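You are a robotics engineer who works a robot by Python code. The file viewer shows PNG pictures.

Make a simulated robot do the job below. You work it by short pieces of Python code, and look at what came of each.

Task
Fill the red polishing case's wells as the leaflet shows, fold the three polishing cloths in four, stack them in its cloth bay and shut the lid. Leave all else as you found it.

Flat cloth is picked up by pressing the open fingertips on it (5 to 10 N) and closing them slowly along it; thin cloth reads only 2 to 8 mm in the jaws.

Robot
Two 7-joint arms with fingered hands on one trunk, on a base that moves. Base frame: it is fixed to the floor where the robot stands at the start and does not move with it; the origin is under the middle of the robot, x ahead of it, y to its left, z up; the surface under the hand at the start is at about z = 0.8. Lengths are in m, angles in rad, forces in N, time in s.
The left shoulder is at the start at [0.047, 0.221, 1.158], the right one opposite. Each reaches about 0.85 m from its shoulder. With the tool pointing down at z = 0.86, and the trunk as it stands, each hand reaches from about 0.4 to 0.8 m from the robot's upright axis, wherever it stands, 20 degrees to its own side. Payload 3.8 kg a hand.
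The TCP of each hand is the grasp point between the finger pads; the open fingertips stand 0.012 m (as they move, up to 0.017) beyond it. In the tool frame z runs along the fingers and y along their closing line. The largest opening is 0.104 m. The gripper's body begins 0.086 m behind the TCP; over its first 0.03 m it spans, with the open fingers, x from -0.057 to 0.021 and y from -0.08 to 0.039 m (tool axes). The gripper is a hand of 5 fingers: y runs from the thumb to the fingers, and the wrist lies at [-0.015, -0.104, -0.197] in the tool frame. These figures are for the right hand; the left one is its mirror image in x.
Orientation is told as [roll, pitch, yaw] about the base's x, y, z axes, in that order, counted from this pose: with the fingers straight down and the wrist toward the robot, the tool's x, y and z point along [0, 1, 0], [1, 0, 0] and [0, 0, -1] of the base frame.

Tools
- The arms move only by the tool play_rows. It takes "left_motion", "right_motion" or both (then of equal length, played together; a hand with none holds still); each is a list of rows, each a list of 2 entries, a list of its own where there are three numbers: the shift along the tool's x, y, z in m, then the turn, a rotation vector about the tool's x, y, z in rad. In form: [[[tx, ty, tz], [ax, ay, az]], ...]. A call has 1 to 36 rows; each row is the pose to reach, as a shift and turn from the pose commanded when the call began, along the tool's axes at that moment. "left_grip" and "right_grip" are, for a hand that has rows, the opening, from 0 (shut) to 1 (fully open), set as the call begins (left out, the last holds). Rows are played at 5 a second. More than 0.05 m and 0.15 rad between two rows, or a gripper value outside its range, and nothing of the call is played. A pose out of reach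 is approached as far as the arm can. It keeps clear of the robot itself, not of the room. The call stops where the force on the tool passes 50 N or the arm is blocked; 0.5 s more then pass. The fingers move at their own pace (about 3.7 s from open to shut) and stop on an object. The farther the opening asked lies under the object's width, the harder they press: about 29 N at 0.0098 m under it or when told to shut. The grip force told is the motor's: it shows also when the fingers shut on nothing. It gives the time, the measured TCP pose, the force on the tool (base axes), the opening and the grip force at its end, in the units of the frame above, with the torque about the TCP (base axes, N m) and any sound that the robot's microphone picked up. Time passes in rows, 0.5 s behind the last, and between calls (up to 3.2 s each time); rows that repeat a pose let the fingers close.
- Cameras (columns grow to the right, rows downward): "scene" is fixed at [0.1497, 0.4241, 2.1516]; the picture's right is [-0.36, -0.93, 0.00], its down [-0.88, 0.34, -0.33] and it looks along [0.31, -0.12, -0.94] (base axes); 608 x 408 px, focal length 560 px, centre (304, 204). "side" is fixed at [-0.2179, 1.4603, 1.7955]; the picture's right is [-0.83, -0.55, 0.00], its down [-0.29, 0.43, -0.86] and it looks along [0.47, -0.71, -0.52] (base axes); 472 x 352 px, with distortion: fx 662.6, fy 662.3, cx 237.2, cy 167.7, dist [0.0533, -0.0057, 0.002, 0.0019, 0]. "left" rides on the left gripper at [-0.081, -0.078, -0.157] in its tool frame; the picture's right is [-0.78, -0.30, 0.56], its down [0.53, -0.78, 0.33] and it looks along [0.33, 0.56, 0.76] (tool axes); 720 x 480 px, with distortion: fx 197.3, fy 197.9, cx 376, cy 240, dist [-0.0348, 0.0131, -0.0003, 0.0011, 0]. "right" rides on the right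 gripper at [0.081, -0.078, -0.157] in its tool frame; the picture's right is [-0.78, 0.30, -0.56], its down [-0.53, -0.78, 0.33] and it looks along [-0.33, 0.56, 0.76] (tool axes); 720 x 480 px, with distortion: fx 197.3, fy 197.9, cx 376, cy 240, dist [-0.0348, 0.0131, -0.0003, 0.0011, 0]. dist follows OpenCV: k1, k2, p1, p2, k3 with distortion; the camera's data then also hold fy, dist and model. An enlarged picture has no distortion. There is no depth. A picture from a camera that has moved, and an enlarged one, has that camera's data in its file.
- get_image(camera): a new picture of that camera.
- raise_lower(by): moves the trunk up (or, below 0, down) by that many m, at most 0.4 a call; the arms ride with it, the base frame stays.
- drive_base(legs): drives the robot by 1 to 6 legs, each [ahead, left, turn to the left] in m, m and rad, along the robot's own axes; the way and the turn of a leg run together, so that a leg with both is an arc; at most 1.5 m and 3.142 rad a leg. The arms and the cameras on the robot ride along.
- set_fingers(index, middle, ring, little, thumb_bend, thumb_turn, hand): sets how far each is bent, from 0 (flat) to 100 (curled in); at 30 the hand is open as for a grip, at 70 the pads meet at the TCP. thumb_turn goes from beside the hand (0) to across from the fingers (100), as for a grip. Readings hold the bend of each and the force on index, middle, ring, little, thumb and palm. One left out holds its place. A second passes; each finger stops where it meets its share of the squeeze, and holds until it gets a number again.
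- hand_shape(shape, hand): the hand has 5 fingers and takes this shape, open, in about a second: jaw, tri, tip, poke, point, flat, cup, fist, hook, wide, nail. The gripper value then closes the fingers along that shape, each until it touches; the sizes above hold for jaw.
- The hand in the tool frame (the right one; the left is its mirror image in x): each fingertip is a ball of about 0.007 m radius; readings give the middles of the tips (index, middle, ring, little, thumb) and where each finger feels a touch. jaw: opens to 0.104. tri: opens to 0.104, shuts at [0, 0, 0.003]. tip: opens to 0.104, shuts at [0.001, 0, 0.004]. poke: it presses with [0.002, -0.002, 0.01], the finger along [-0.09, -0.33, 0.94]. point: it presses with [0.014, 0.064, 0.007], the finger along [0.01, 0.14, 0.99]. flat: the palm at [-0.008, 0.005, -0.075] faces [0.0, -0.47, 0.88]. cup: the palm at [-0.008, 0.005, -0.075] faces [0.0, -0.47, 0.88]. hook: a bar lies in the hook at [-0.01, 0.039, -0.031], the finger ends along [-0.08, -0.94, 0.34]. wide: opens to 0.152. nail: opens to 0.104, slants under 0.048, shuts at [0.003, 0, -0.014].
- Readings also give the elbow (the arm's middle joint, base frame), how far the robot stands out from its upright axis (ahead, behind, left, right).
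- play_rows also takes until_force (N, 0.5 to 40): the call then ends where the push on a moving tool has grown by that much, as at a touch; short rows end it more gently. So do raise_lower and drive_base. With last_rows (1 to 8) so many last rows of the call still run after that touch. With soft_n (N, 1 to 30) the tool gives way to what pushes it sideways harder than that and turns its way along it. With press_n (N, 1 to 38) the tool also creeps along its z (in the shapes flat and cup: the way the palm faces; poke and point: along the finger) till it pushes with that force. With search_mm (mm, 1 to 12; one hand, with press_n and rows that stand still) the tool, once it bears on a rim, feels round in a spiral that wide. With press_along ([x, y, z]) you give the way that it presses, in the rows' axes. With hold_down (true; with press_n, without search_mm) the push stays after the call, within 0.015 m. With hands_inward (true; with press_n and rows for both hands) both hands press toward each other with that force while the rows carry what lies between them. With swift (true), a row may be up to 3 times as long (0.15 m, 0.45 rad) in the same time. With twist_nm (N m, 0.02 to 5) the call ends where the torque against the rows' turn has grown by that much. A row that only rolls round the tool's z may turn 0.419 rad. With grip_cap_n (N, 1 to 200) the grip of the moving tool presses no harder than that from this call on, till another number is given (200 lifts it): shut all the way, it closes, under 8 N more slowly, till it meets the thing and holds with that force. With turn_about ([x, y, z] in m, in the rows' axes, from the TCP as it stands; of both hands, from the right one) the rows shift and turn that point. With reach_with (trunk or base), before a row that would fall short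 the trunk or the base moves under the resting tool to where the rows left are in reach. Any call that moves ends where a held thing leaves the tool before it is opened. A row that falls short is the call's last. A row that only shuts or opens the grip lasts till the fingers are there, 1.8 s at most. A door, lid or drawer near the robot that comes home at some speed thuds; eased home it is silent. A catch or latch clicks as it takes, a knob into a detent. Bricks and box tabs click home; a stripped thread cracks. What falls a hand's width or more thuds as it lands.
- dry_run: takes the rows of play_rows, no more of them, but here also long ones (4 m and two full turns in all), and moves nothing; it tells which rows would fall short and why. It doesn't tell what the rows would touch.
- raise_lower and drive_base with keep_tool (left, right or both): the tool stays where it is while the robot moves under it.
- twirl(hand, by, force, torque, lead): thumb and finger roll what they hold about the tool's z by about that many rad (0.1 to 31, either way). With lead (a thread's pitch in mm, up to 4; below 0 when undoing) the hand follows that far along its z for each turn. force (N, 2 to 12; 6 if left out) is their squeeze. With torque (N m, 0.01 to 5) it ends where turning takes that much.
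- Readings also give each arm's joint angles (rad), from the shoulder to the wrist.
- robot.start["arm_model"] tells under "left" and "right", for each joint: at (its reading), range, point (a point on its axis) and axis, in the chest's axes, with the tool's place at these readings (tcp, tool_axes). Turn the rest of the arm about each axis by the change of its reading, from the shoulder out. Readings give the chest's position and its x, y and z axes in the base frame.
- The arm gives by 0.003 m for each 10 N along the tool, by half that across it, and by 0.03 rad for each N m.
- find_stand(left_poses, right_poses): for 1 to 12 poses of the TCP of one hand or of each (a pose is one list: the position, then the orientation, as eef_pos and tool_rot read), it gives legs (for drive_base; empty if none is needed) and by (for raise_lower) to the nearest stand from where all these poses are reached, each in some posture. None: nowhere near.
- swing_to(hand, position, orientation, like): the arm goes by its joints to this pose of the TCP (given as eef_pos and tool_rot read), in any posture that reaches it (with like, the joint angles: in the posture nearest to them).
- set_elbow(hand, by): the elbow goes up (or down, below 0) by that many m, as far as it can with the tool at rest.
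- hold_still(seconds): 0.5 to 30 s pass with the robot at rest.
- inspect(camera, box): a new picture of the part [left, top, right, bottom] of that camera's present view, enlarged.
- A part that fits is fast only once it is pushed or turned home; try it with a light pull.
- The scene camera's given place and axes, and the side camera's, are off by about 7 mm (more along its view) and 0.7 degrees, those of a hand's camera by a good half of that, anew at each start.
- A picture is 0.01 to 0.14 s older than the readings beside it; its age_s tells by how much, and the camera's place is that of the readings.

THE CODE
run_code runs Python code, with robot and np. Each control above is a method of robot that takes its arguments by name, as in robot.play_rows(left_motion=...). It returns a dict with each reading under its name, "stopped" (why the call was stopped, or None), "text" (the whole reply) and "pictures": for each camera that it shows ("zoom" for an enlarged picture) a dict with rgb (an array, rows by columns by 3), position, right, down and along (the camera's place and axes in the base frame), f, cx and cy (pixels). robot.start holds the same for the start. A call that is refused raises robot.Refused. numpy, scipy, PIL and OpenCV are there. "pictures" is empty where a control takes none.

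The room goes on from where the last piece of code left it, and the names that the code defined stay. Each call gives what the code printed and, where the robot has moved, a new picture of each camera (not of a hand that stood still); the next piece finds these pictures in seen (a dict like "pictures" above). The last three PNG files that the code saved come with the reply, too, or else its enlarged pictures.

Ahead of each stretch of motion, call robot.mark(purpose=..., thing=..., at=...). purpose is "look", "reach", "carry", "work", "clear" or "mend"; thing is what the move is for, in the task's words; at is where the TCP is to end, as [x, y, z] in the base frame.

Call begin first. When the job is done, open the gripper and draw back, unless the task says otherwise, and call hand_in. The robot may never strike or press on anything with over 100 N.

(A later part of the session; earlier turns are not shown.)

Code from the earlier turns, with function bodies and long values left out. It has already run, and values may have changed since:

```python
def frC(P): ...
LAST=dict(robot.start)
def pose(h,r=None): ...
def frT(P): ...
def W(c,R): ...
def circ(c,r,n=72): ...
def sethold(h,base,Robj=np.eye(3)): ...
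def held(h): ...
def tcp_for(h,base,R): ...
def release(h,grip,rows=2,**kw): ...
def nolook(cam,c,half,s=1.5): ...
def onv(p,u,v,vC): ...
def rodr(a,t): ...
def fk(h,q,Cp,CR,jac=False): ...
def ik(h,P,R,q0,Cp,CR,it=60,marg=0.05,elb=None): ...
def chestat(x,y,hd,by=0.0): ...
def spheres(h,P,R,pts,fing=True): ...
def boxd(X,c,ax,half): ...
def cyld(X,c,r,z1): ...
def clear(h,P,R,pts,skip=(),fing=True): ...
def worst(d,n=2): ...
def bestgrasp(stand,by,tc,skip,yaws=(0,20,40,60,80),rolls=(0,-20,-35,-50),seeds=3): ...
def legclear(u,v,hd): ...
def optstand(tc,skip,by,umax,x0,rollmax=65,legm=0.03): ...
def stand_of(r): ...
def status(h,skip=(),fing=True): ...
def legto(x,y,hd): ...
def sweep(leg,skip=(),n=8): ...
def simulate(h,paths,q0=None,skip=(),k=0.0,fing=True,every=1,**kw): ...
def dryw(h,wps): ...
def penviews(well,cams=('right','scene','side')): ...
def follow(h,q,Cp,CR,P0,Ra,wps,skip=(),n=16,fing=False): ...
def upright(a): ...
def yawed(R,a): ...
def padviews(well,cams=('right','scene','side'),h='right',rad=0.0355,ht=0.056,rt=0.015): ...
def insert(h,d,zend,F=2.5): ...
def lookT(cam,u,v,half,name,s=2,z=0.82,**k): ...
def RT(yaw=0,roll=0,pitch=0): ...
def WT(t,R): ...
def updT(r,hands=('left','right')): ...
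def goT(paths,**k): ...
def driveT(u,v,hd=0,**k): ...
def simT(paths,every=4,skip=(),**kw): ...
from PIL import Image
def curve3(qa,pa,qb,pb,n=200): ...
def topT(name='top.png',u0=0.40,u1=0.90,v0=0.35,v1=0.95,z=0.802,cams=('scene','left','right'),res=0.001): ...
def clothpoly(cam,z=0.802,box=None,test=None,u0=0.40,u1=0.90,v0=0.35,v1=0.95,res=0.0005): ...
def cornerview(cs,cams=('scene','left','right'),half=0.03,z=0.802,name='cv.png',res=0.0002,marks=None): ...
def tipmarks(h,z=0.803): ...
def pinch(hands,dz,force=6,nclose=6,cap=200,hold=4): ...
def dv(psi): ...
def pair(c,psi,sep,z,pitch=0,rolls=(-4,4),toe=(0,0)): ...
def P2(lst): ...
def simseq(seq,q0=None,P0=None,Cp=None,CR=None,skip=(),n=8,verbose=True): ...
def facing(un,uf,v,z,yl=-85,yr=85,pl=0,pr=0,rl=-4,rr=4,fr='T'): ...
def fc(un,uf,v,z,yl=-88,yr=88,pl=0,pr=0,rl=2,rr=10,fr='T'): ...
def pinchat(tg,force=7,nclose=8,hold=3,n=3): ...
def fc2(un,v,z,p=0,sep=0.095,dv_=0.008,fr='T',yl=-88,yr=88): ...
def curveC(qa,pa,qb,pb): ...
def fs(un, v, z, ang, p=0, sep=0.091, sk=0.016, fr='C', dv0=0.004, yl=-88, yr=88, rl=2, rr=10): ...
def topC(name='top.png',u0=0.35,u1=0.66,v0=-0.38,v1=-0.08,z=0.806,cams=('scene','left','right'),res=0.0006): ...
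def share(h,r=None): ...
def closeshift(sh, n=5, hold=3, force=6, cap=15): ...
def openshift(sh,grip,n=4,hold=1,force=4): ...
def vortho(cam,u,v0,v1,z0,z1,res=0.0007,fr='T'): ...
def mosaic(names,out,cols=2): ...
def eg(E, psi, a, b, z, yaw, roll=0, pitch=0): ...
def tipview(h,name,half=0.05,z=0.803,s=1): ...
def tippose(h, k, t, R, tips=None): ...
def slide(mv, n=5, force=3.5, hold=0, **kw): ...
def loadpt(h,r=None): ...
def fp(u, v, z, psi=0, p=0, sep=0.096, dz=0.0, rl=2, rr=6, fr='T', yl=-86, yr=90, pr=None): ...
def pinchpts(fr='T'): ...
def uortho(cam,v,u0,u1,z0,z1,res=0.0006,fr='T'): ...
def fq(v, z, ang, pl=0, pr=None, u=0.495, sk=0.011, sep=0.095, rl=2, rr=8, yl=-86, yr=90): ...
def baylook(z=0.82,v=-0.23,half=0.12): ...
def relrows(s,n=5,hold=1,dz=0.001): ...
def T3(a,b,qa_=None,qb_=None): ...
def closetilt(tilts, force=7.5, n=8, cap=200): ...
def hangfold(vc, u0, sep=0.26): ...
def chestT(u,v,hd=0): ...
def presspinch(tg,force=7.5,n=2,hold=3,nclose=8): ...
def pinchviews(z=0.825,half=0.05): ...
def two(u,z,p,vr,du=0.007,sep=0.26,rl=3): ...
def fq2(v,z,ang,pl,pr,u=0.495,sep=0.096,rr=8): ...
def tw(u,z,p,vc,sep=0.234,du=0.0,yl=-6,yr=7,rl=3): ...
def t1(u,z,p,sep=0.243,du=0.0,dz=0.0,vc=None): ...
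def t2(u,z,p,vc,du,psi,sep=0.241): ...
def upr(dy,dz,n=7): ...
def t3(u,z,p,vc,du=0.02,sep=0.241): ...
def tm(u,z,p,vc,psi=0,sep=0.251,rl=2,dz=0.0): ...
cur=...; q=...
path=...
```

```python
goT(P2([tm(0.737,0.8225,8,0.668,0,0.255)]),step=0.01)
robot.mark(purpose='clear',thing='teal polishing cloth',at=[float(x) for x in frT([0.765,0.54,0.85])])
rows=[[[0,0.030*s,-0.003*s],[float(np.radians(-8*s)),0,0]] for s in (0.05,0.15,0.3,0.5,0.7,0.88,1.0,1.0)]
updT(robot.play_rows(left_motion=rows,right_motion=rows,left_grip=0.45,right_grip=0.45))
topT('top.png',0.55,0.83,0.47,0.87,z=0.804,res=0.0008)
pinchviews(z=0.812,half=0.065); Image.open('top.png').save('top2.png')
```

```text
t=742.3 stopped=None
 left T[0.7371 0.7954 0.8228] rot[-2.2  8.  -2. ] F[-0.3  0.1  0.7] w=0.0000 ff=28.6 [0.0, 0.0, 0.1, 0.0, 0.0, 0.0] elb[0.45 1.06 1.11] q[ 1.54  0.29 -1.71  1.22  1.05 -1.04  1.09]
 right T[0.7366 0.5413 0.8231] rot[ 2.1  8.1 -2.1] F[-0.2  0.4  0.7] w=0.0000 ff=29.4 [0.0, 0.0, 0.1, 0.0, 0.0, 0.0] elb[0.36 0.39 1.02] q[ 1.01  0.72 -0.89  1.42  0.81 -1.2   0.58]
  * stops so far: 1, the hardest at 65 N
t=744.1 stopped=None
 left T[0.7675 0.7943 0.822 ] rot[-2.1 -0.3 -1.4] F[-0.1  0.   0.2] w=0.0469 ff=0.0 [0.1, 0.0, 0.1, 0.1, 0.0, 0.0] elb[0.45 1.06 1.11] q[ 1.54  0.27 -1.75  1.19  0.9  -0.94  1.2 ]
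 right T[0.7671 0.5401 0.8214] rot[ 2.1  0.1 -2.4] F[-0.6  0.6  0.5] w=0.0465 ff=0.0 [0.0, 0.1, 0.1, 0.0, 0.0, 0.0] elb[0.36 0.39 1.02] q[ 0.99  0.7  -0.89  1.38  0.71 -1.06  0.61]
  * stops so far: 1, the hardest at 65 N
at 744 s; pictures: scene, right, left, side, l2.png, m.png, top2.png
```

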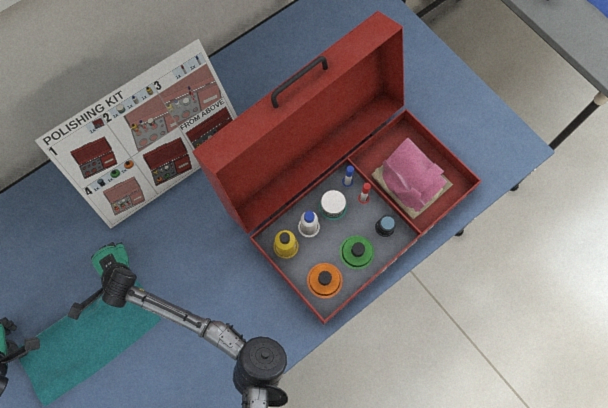

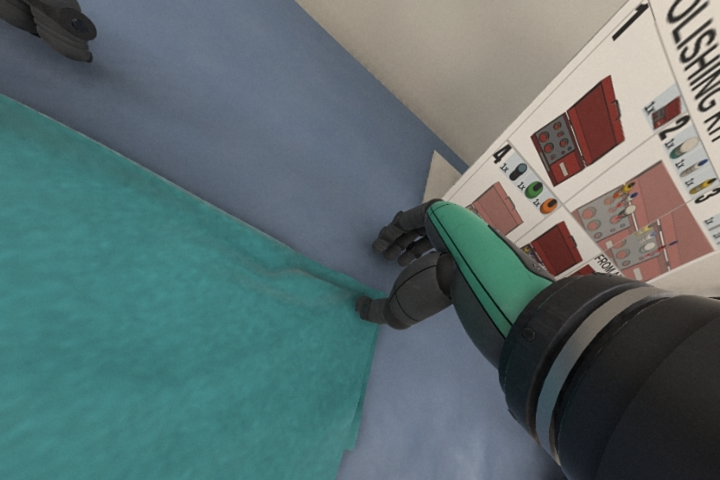

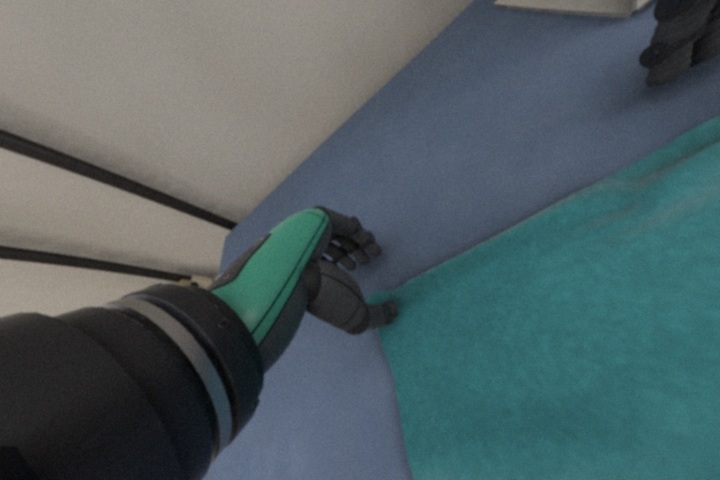

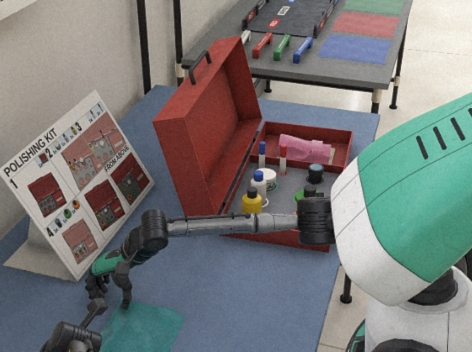

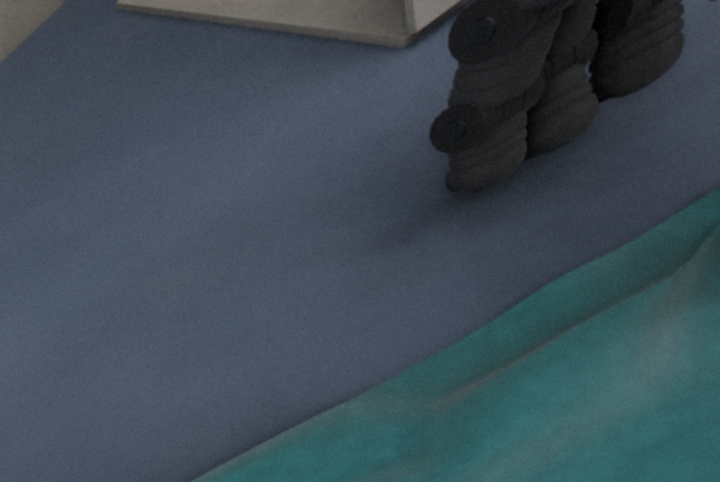

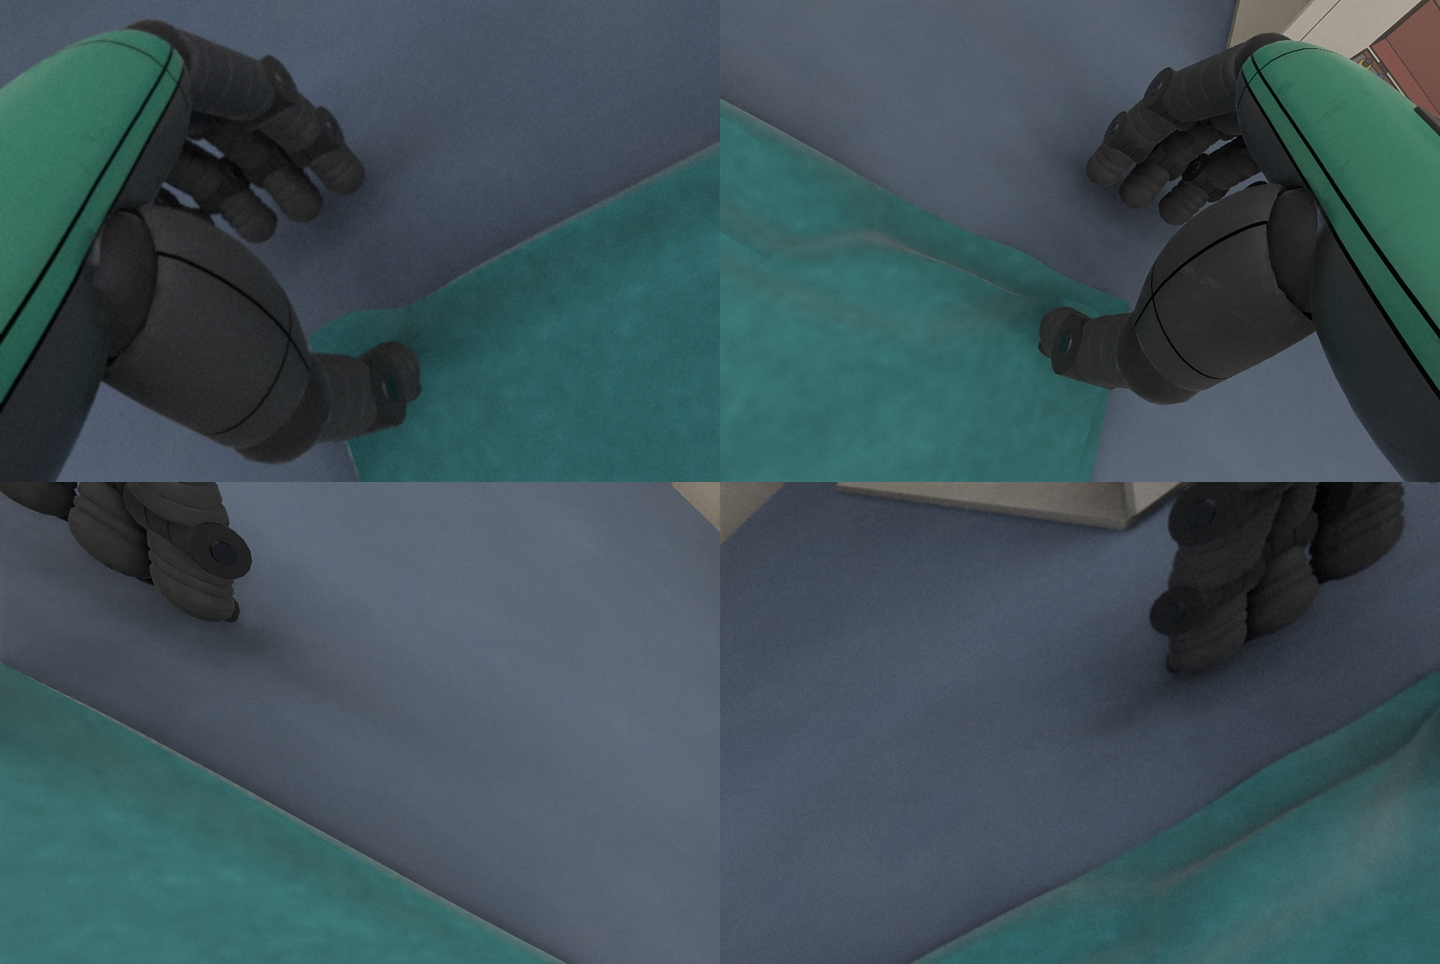

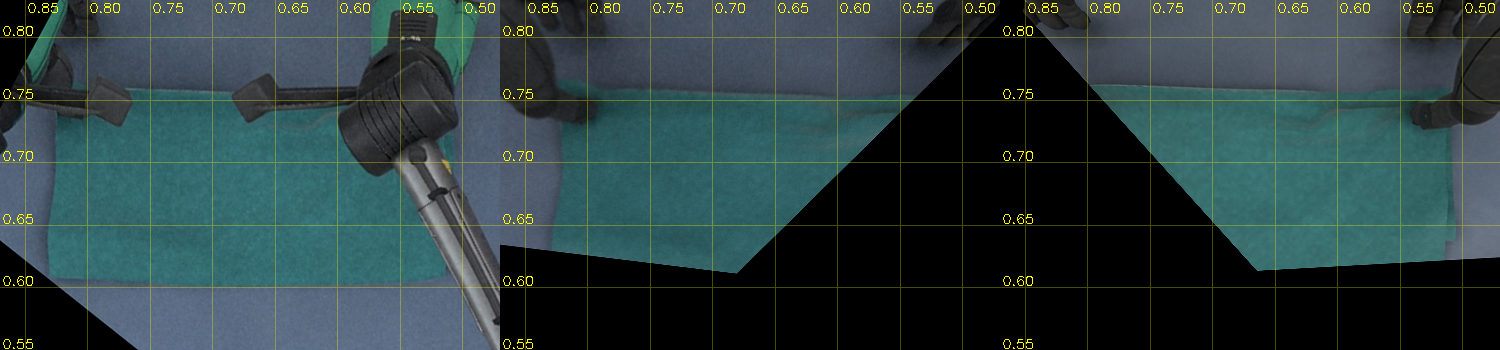

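```python
robot.mark(purpose='reach',thing='teal polishing cloth (middle of the folded strip)',at=[float(x) for x in frT([0.635,0.668,0.816])])
path={'left':[WT([0.755,0.794,0.855],RT(-10,-1,0)),WT([0.665,0.765,0.875],RT(-55,0,0)),WT([0.628,0.675,0.845],RT(-89,1.5,-0.8))],
      'right':[WT([0.762,0.543,0.855],RT(8,2,0)),WT([0.745,0.58,0.88],RT(55,3,0)),WT([0.733,0.672,0.85],RT(89,2,-0.8))]}
simT(path,step=0.04)
goT(path,step=0.04,left_grip=0.47,right_grip=0.47)
topT('top.png',0.55,0.80,0.47,0.87,z=0.804,res=0.0008)
tipview('left','l.png',half=0.06,z=0.804); tipview('right','r.png',half=0.06,z=0.804)
lookT('left',0.63,0.80,0.06,'l2.png',s=1,z=0.805); lookT('right',0.63,0.54,0.06,'r2.png',s=1,z=0.805)
mosaic(['l.png','r.png','l2.png','r2.png'],'m.png'); Image.open('top.png').save('top2.png')
```

```text
sim rows 16 err 0.000 room (0.076, 'right', 0, 'table', 'hand') hands (0.03, 14, 'hand', 'hand') {'left': array([ 1.49,  0.25, -1.61,  1.29,  1.77, -0.85, -0.67]), 'right': array([ 1.26,  0.33, -0.91,  0.78,  1.56, -1.43, -1.28])}
t=747.7 stopped=None
 left T[0.6275 0.675  0.8445] rot[  1.2  -0.9 -89. ] F[-0.1  0.3  0.3] w=0.0485 ff=0.1 [0.1, 0.0, 0.1, 0.0, 0.0, 0.0] elb[0.45 1.05 1.09] q[ 1.47  0.25 -1.59  1.29  1.75 -0.87 -0.67]
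 right T[0.7333 0.6724 0.8502] rot[ 2.2 -0.9 88.9] F[-0.5  0.2  0.3] w=0.0479 ff=0.1 [0.0, 0.1, 0.0, 0.0, 0.1, 0.0] elb[0.43 0.49 1.05] q[ 1.26  0.32 -0.89  0.77  1.55 -1.44 -1.28]
  * stops so far: 1, the hardest at 65 N
at 748 s; pictures: scene, right, left, side, r2.png, m.png, top2.png
```

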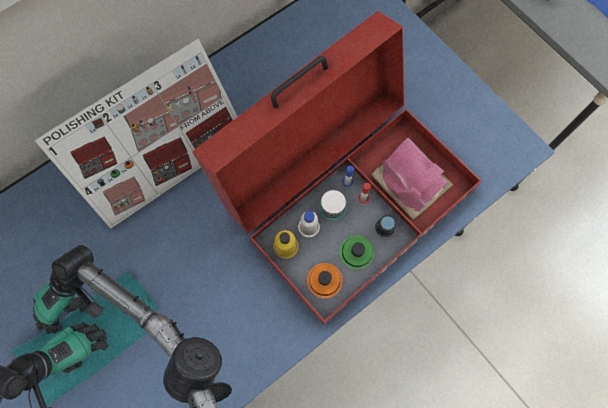

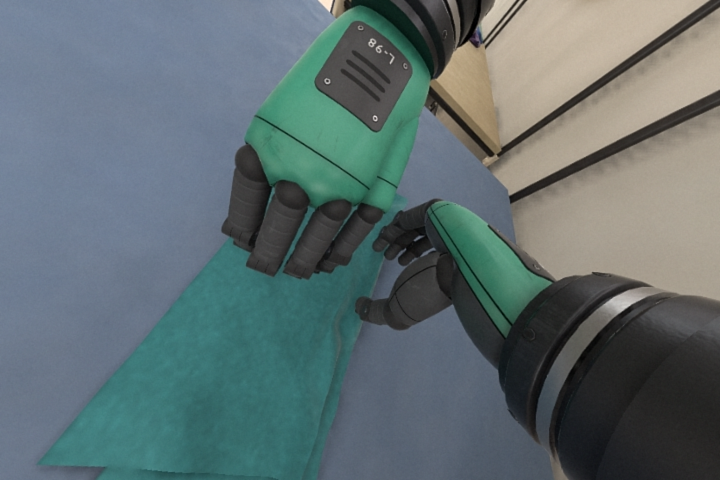

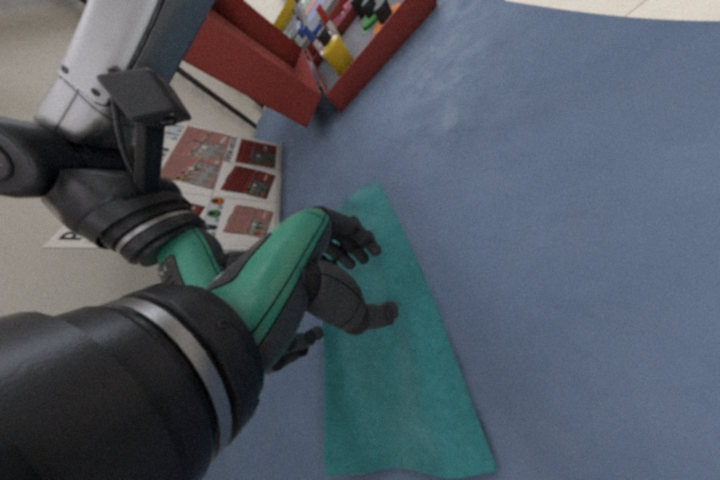

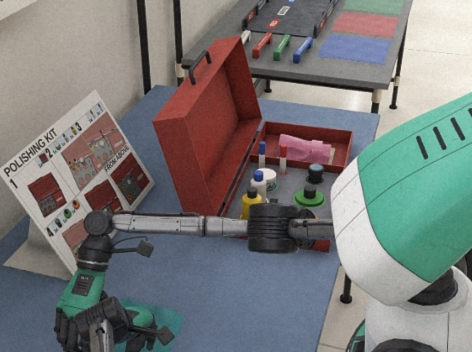

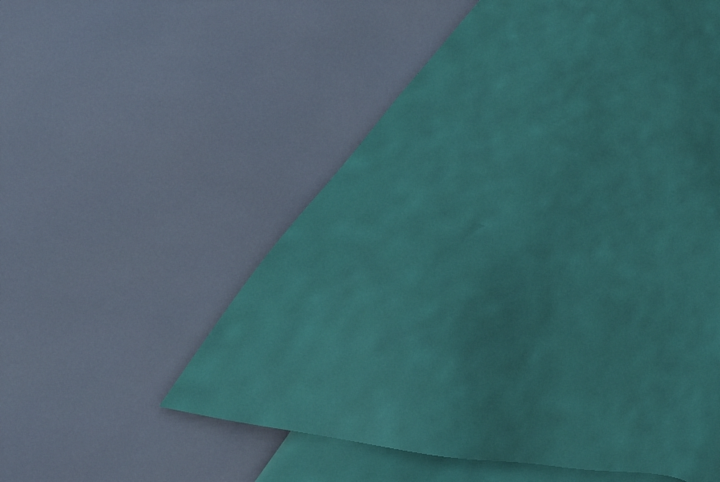

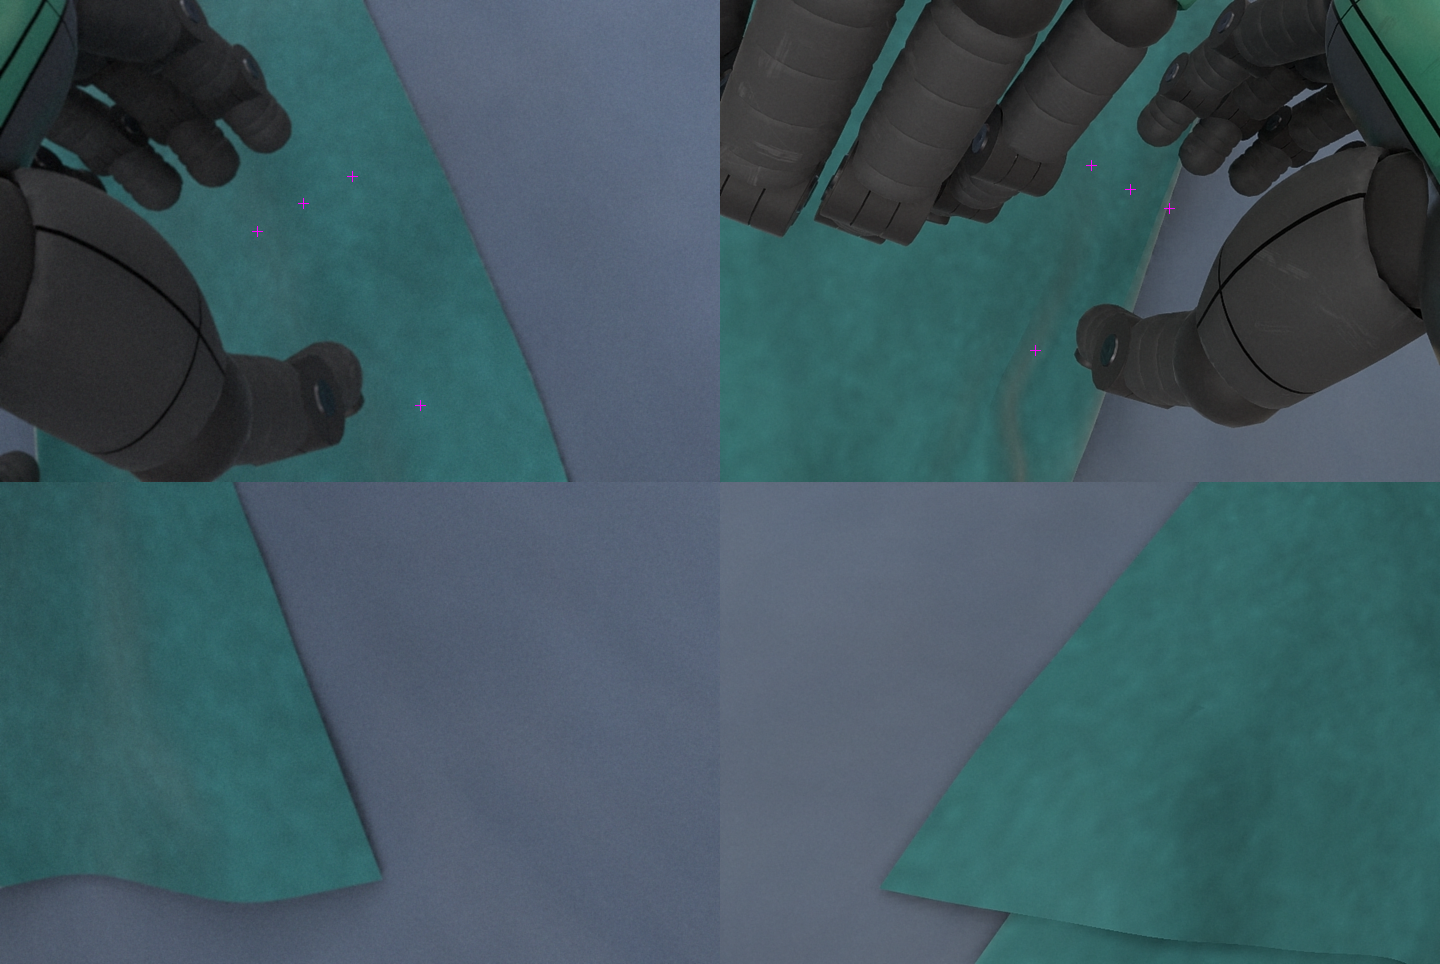

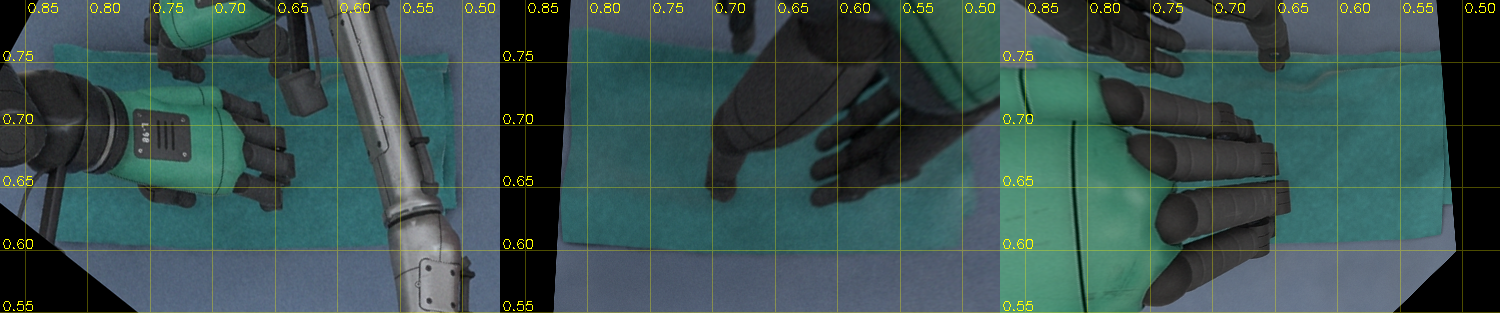

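```python
gl=WT([0.639,0.668,0.8185],RT(-89,1.5,-0.6)); gr=WT([0.7345,0.679,0.819],RT(89,1.6,-0.6))
simT({'left':[gl],'right':[gr]},n=3)
presspinch({'left':gl,'right':gr},force=8,n=3,hold=4,nclose=10)
pinchviews(z=0.82,half=0.055)
```

```text
sim rows 3 err 0.000 room (0.069, 'left', 2, 'table', 'hand') hands (0.021, 2, 'fing', 'thumb') {'left': array([ 1.43,  0.19, -1.59,  1.17,  1.76, -0.85, -0.74]), 'right': array([ 1.23,  0.28, -0.9 ,  0.7 ,  1.53, -1.39, -1.34])}
t=749.6 stopped=None
 left T[0.6384 0.668  0.8163] rot[  1.7  -0.7 -88.8] F[-1.5  1.5  8.9] w=0.0488 ff=0.0 [0.1, 0.0, 0.0, 0.0, 0.0, 0.0] elb[0.45 1.03 1.07] q[ 1.41  0.18 -1.58  1.15  1.74 -0.86 -0.75]
 right T[0.7342 0.6797 0.8151] rot[ 1.1 -0.4 89. ] F[-0.9 -0.8  8. ] w=0.0492 ff=0.1 [0.1, 0.0, 0.0, 0.0, 0.0, 0.1] elb[0.43 0.51 1.04] q[ 1.23  0.27 -0.89  0.69  1.52 -1.38 -1.35]
  * left_mean force: [-1.74, 1.06, 9.69]
  * right_mean force: [-0.4, -0.51, 9.35]
  * stops so far: 1, the hardest at 65 N
left Fz 9.0  load at x -0.0009 y 0.0057  finger share 0.61
right Fz 8.0  load at x -0.0112 y -0.0056  finger share 0.42
{'left': (-0.41282578184485513, -1.3128257818448552), 'right': (-0.010348204020140195, -0.9103482040201403)}
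t=752.1 stopped=None
 left T[0.6393 0.6679 0.8168] rot[  1.8  -1.9 -88.8] F[ 1.  -0.1  6.3] w=0.0000 ff=28.9 [0.0, 0.0, 0.0, 0.0, 0.1, 0.1] elb[0.45 1.03 1.07] q[ 1.4   0.19 -1.57  1.17  1.75 -0.84 -0.76]
 right T[0.7343 0.68   0.8156] rot[ 1.3 -1.3 89. ] F[-1.7  0.9  6.5] w=0.0008 ff=29.3 [0.0, 0.0, 0.0, 0.1, 0.0, 0.0] elb[0.43 0.51 1.04] q[ 1.23  0.27 -0.88  0.68  1.53 -1.38 -1.36]
  * left_mean force: [0.01, -0.06, 8.01]
  * right_mean force: [-1.11, -0.23, 8.13]
  * stops so far: 1, the hardest at 65 N
left [[-0.0051, 0.0027, 0.0043], [0.0125, 0.0031, 0.0031], [0.0274, 0.0006, 0.0007], [0.0429, 0.002, -0.0118], [0.0021, -0.013, 0.0031]] gap 0.0157
right [[0.0069, 0.0059, 0.005], [-0.011, 0.0022, 0.0036], [-0.0273, 0.0001, -0.0002], [-0.0426, 0.0023, -0.0123], [0.0007, -0.0142, 0.0019]] gap 0.0164
at 753 s; pictures: scene, right, left, side, r2.png, l2.png, m.png
```

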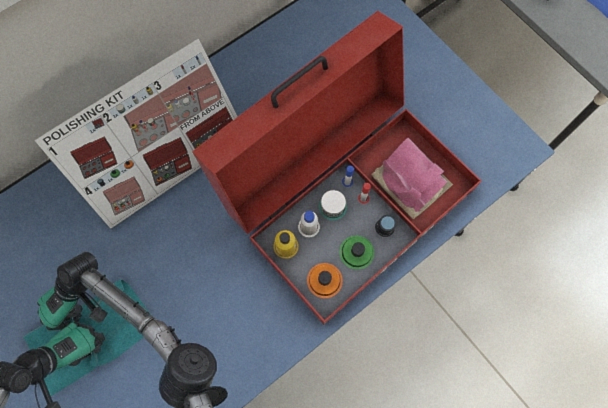

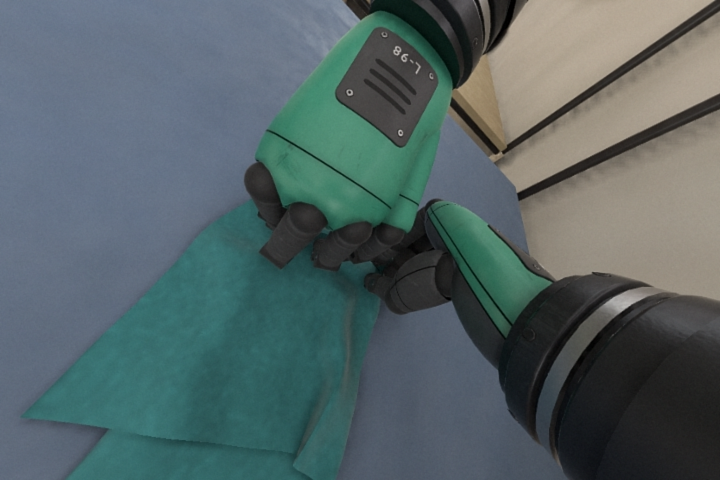

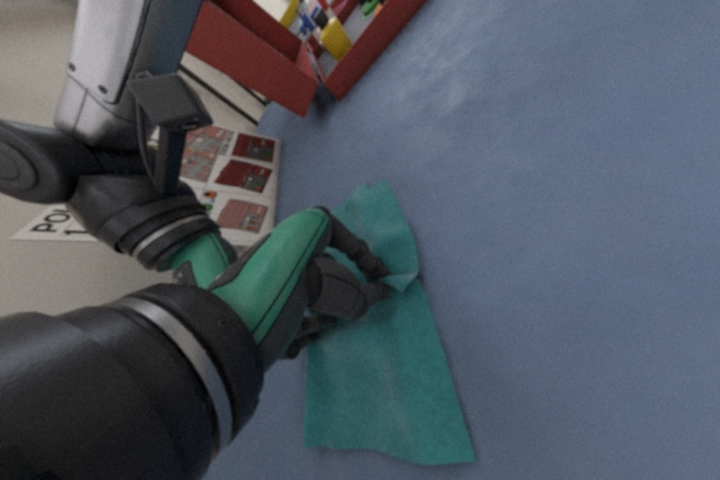

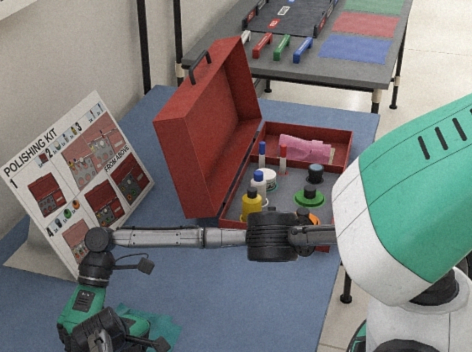

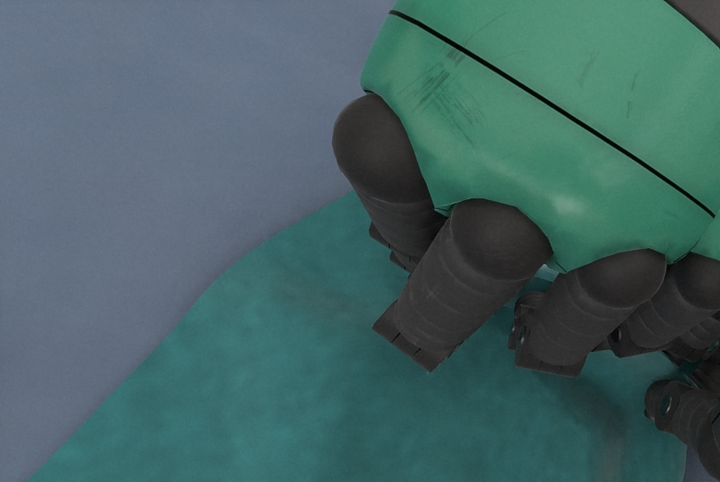

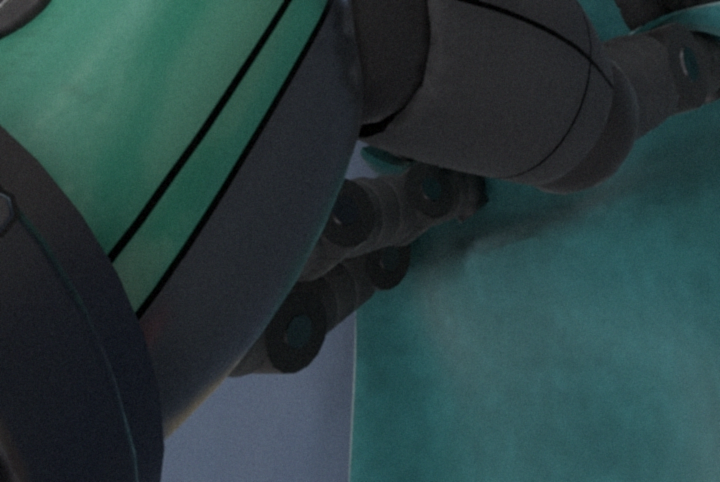

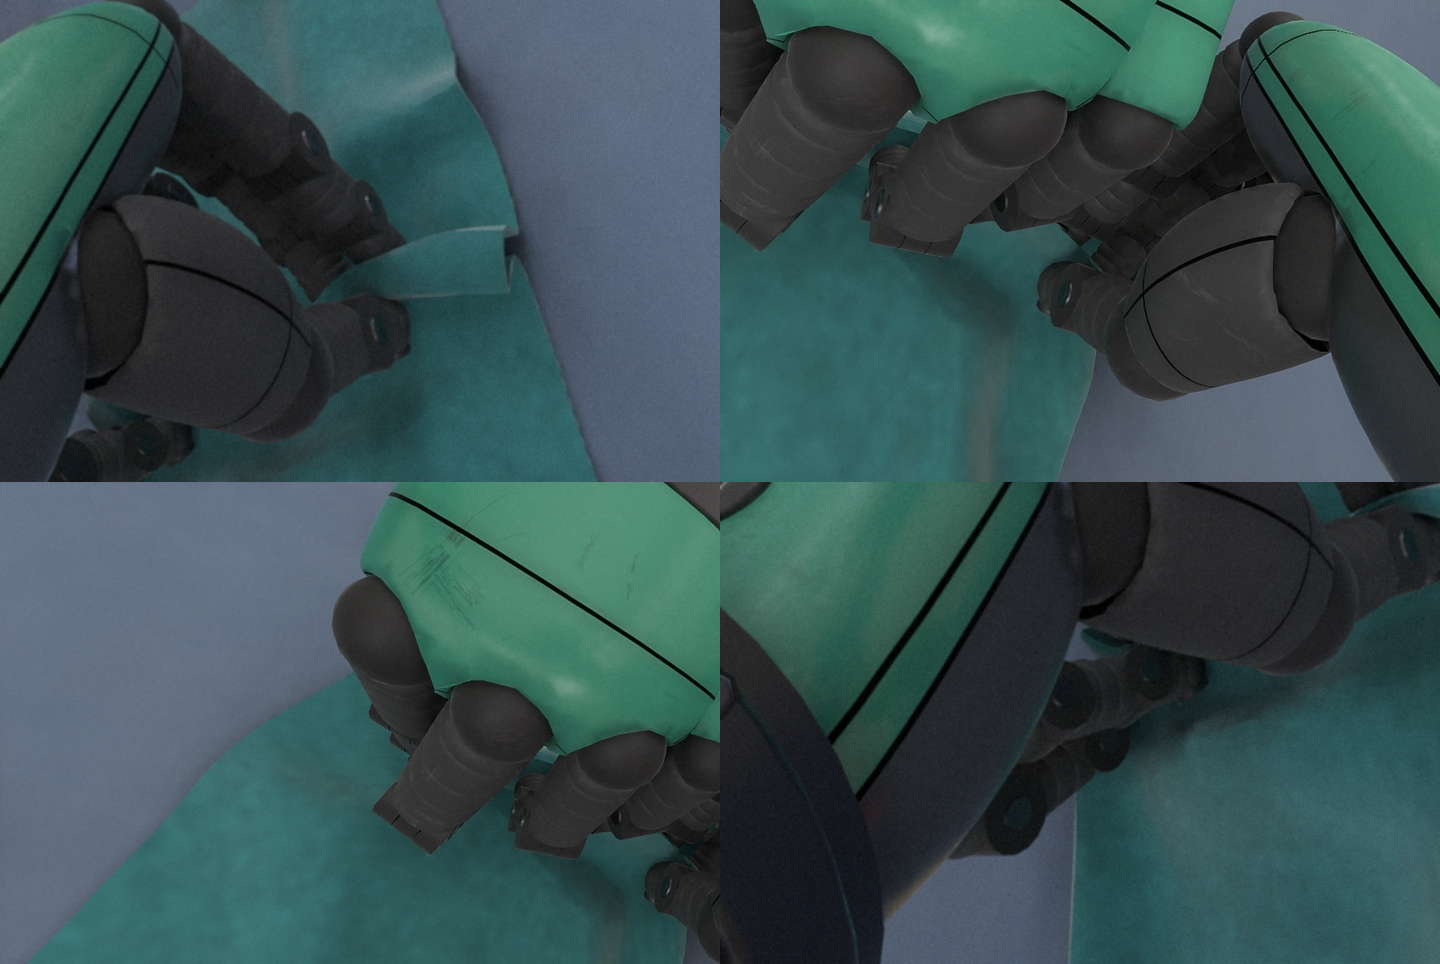

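```python
OFF={'left':np.array([0.001,-0.005,0.003]),'right':np.array([0.001,-0.005,0.003])}
print(pinchpts())
robot.mark(purpose='carry',thing='teal polishing cloth (second fold, lifted by its middle)',at=[float(x) for x in frC([0.45,-0.14,1.03])])
pl_,pr_=pose('left'),pose('right')
goT({'left':[(pl_[0]+frT([0.0,0,0.055]),pl_[1])],'right':[(pr_[0]+frT([-0.001,0,0.056]),pr_[1])]},step=0.008,until_force=20)
for h in ('left','right'): print(h,LAST[h+'_fingertips'])
lookT('left',0.64,0.675,0.08,'l.png',s=1,z=0.84); lookT('right',0.66,0.60,0.08,'r.png',s=1,z=0.82); lookT('scene',0.67,0.67,0.14,'c.png',s=1.18,z=0.83); lookT('left',0.66,0.76,0.08,'l2.png',s=1,z=0.82)
mosaic(['l.png','r.png','c.png','l2.png'],'m.png')
```

```text
[array([0.6403, 0.6728, 0.8137]), array([0.7332, 0.6751, 0.8125])]
t=755.8 stopped=None
 left T[0.6405 0.6688 0.8678] rot[  1.7  -1.7 -88.8] F[ 0.9 -0.1  0.2] w=0.0000 ff=29.2 [0.0, 0.1, 0.0, 0.0, 0.0, 0.0] elb[0.45 1.04 1.09] q[ 1.48  0.22 -1.52  1.24  1.74 -0.92 -0.68]
 right T[0.734  0.6784 0.8682] rot[ 1.4 -1.3 88.9] F[-1.4  0.5 -0.1] w=0.0000 ff=28.9 [0.0, 0.0, 0.1, 0.1, 0.1, 0.0] elb[0.43 0.49 1.05] q[ 1.26  0.33 -0.85  0.83  1.53 -1.46 -1.24]
  * stops so far: 1, the hardest at 65 N
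left [[-0.0068, 0.003, 0.004], [0.0116, 0.0029, 0.0047], [0.0282, 0.0003, 0.0008], [0.0429, 0.002, -0.0118], [0.0019, -0.0102, 0.0024]]
right [[0.0073, 0.007, 0.0053], [-0.0137, 0.0024, 0.004], [-0.0273, 0.0001, -0.0002], [-0.0426, 0.0023, -0.0123], [0.0009, -0.0085, 0.0029]]
at 756 s; pictures: scene, right, left, side, c.png, l2.png, m.png
```

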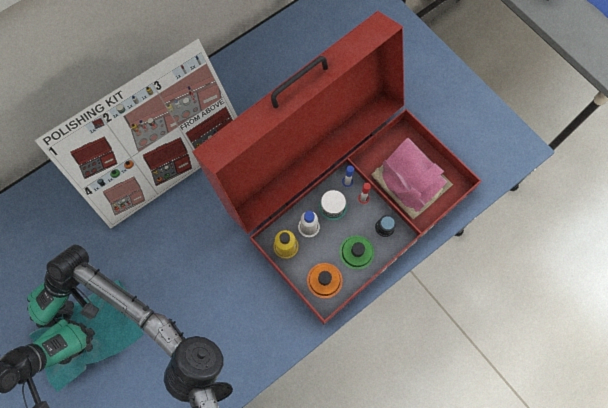

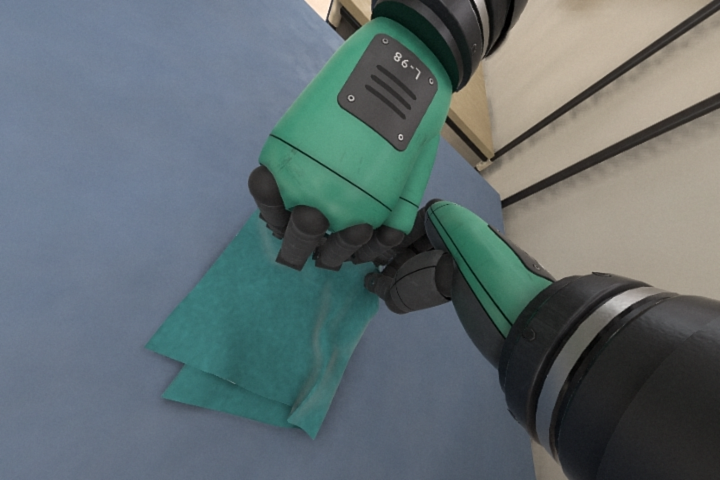

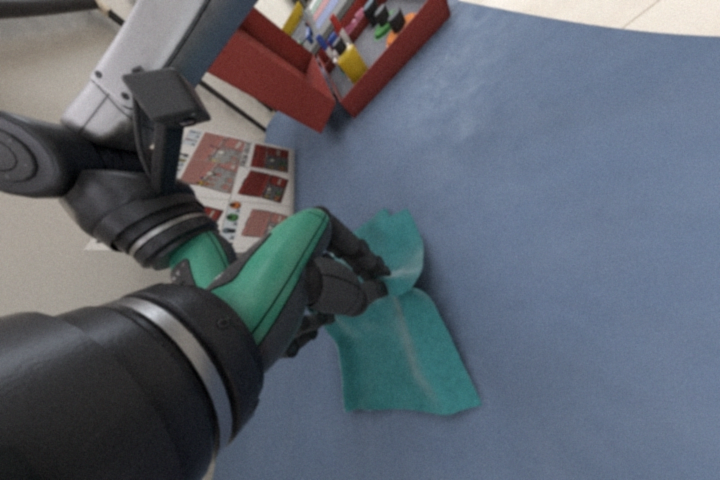

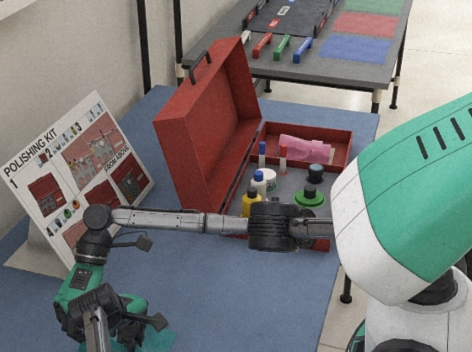

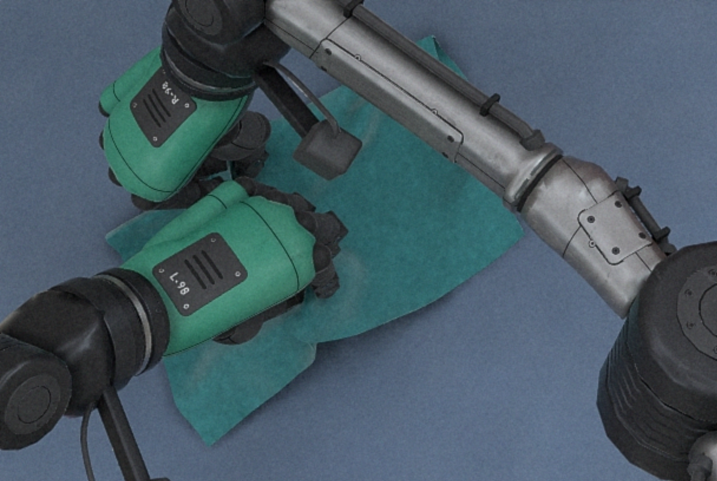

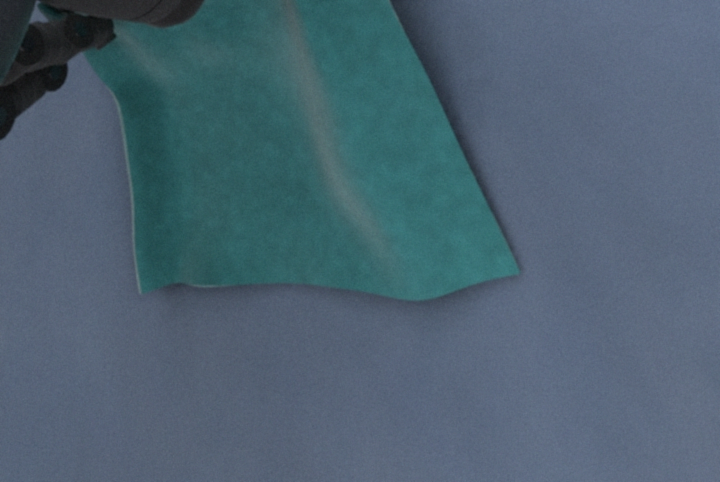

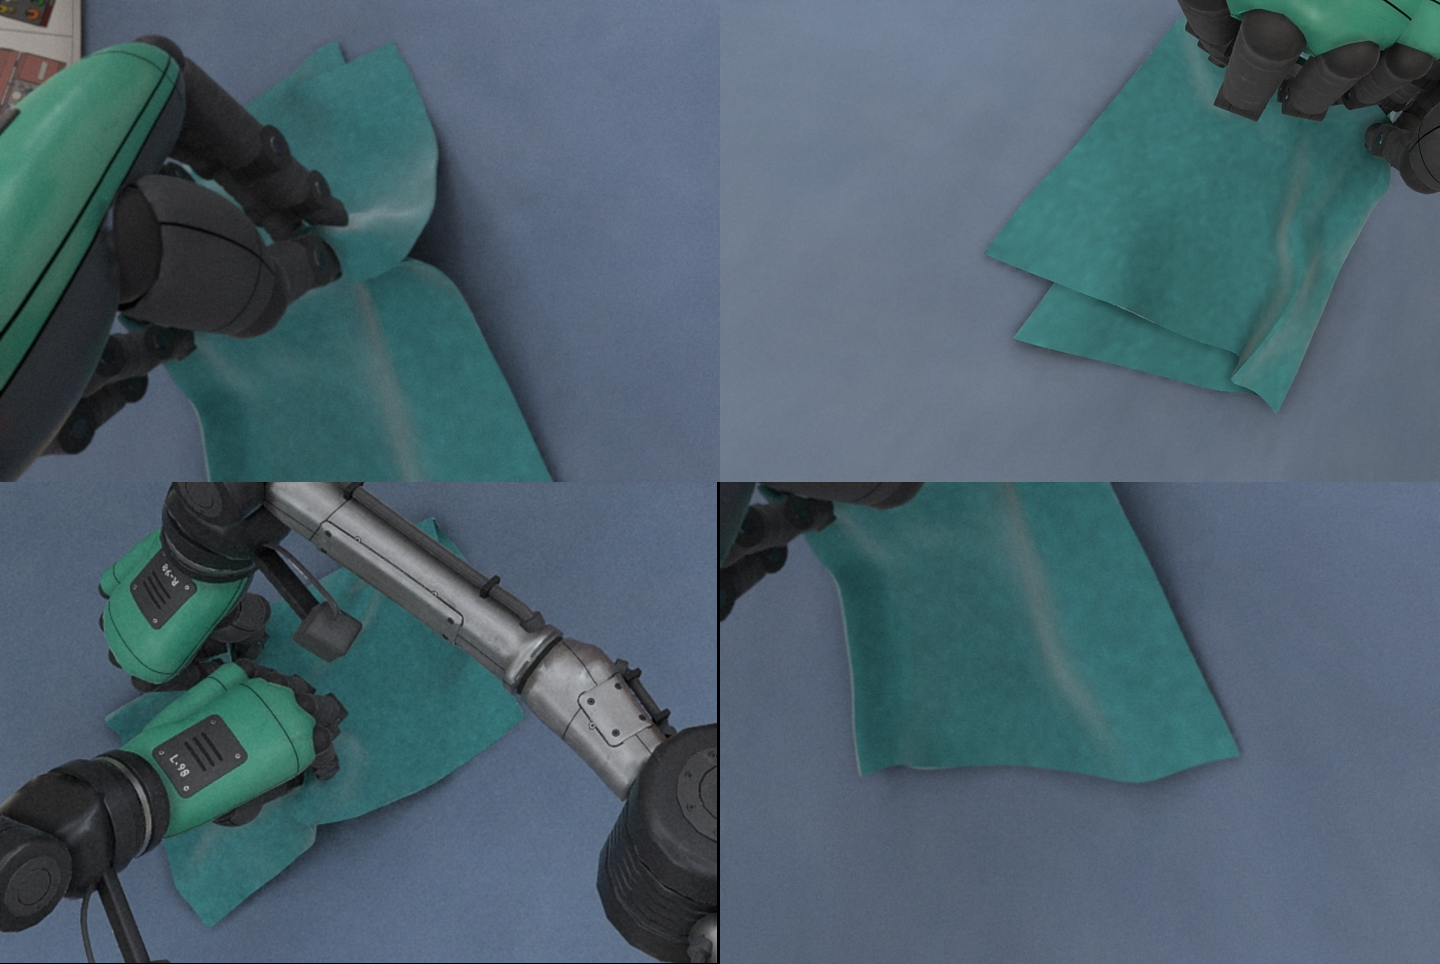

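```python
a,b=pinchpts(); SEP=float(np.linalg.norm(a-b)); print(SEP)
SEP=0.092
path=[fp(0.675,0.676,0.96,0,-4,SEP,rr=4,yl=-88,yr=89),fp(0.63,0.71,1.06,0,-11,SEP,rr=7),fp(0.584,0.745,1.125,0,-16,SEP,rr=9)]
simT(P2(path),step=0.033)
goT(P2(path),step=0.033,hold=1)
for h in ('left','right'): print(h,LAST[h+'_fingertips'])
lookT('left',0.58,0.745,0.10,'l.png',s=1,z=1.04); lookT('right',0.58,0.745,0.10,'r.png',s=1,z=1.04); lookT('side',0.58,0.745,0.12,'s.png',s=1.36,z=1.04)
mosaic(['l.png','r.png','s.png'],'m.png')
```

```text
0.09130120015579113
sim rows 12 err 0.000 room (0.124, 'right', 0, 'table', 'hand') hands (0.02, 0, 'hand', 'hand') {'left': array([ 1.74,  0.71, -1.22,  1.92,  1.95, -1.01, -0.31]), 'right': array([ 1.39,  0.41, -0.64,  1.35,  1.8 , -1.64, -0.58])}
t=758.9 stopped=None
 left T[0.5369 0.7418 1.1295] rot[  1.8 -15.9 -86.9] F[ 2.9 -0.1  0.5] w=0.0000 ff=28.7 [0.1, 0.0, 0.1, 0.1, 0.0, 0.0] elb[0.41 1.18 1.18] q[ 1.74  0.71 -1.22  1.91  1.97 -1.02 -0.32]
 right T[0.6302 0.7491 1.1294] rot[  9.2 -15.8  87.5] F[-3.5  0.6 -0.1] w=0.0000 ff=28.4 [0.0, 0.1, 0.0, 0.0, 0.0, 0.0] elb[0.44 0.46 1.1 ] q[ 1.39  0.42 -0.64  1.36  1.8  -1.64 -0.58]
  * stops so far: 1, the hardest at 65 N
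left [[-0.0068, 0.003, 0.004], [0.0116, 0.0029, 0.0047], [0.0282, 0.0003, 0.0008], [0.0429, 0.002, -0.0118], [0.0019, -0.0102, 0.0024]]
right [[0.0073, 0.007, 0.0053], [-0.0134, 0.0045, 0.0053], [-0.0273, 0.0001, -0.0002], [-0.0426, 0.0023, -0.0123], [0.0009, -0.0085, 0.0029]]
at 760 s; pictures: scene, right, left, side, r.png, s.png, m.png
```

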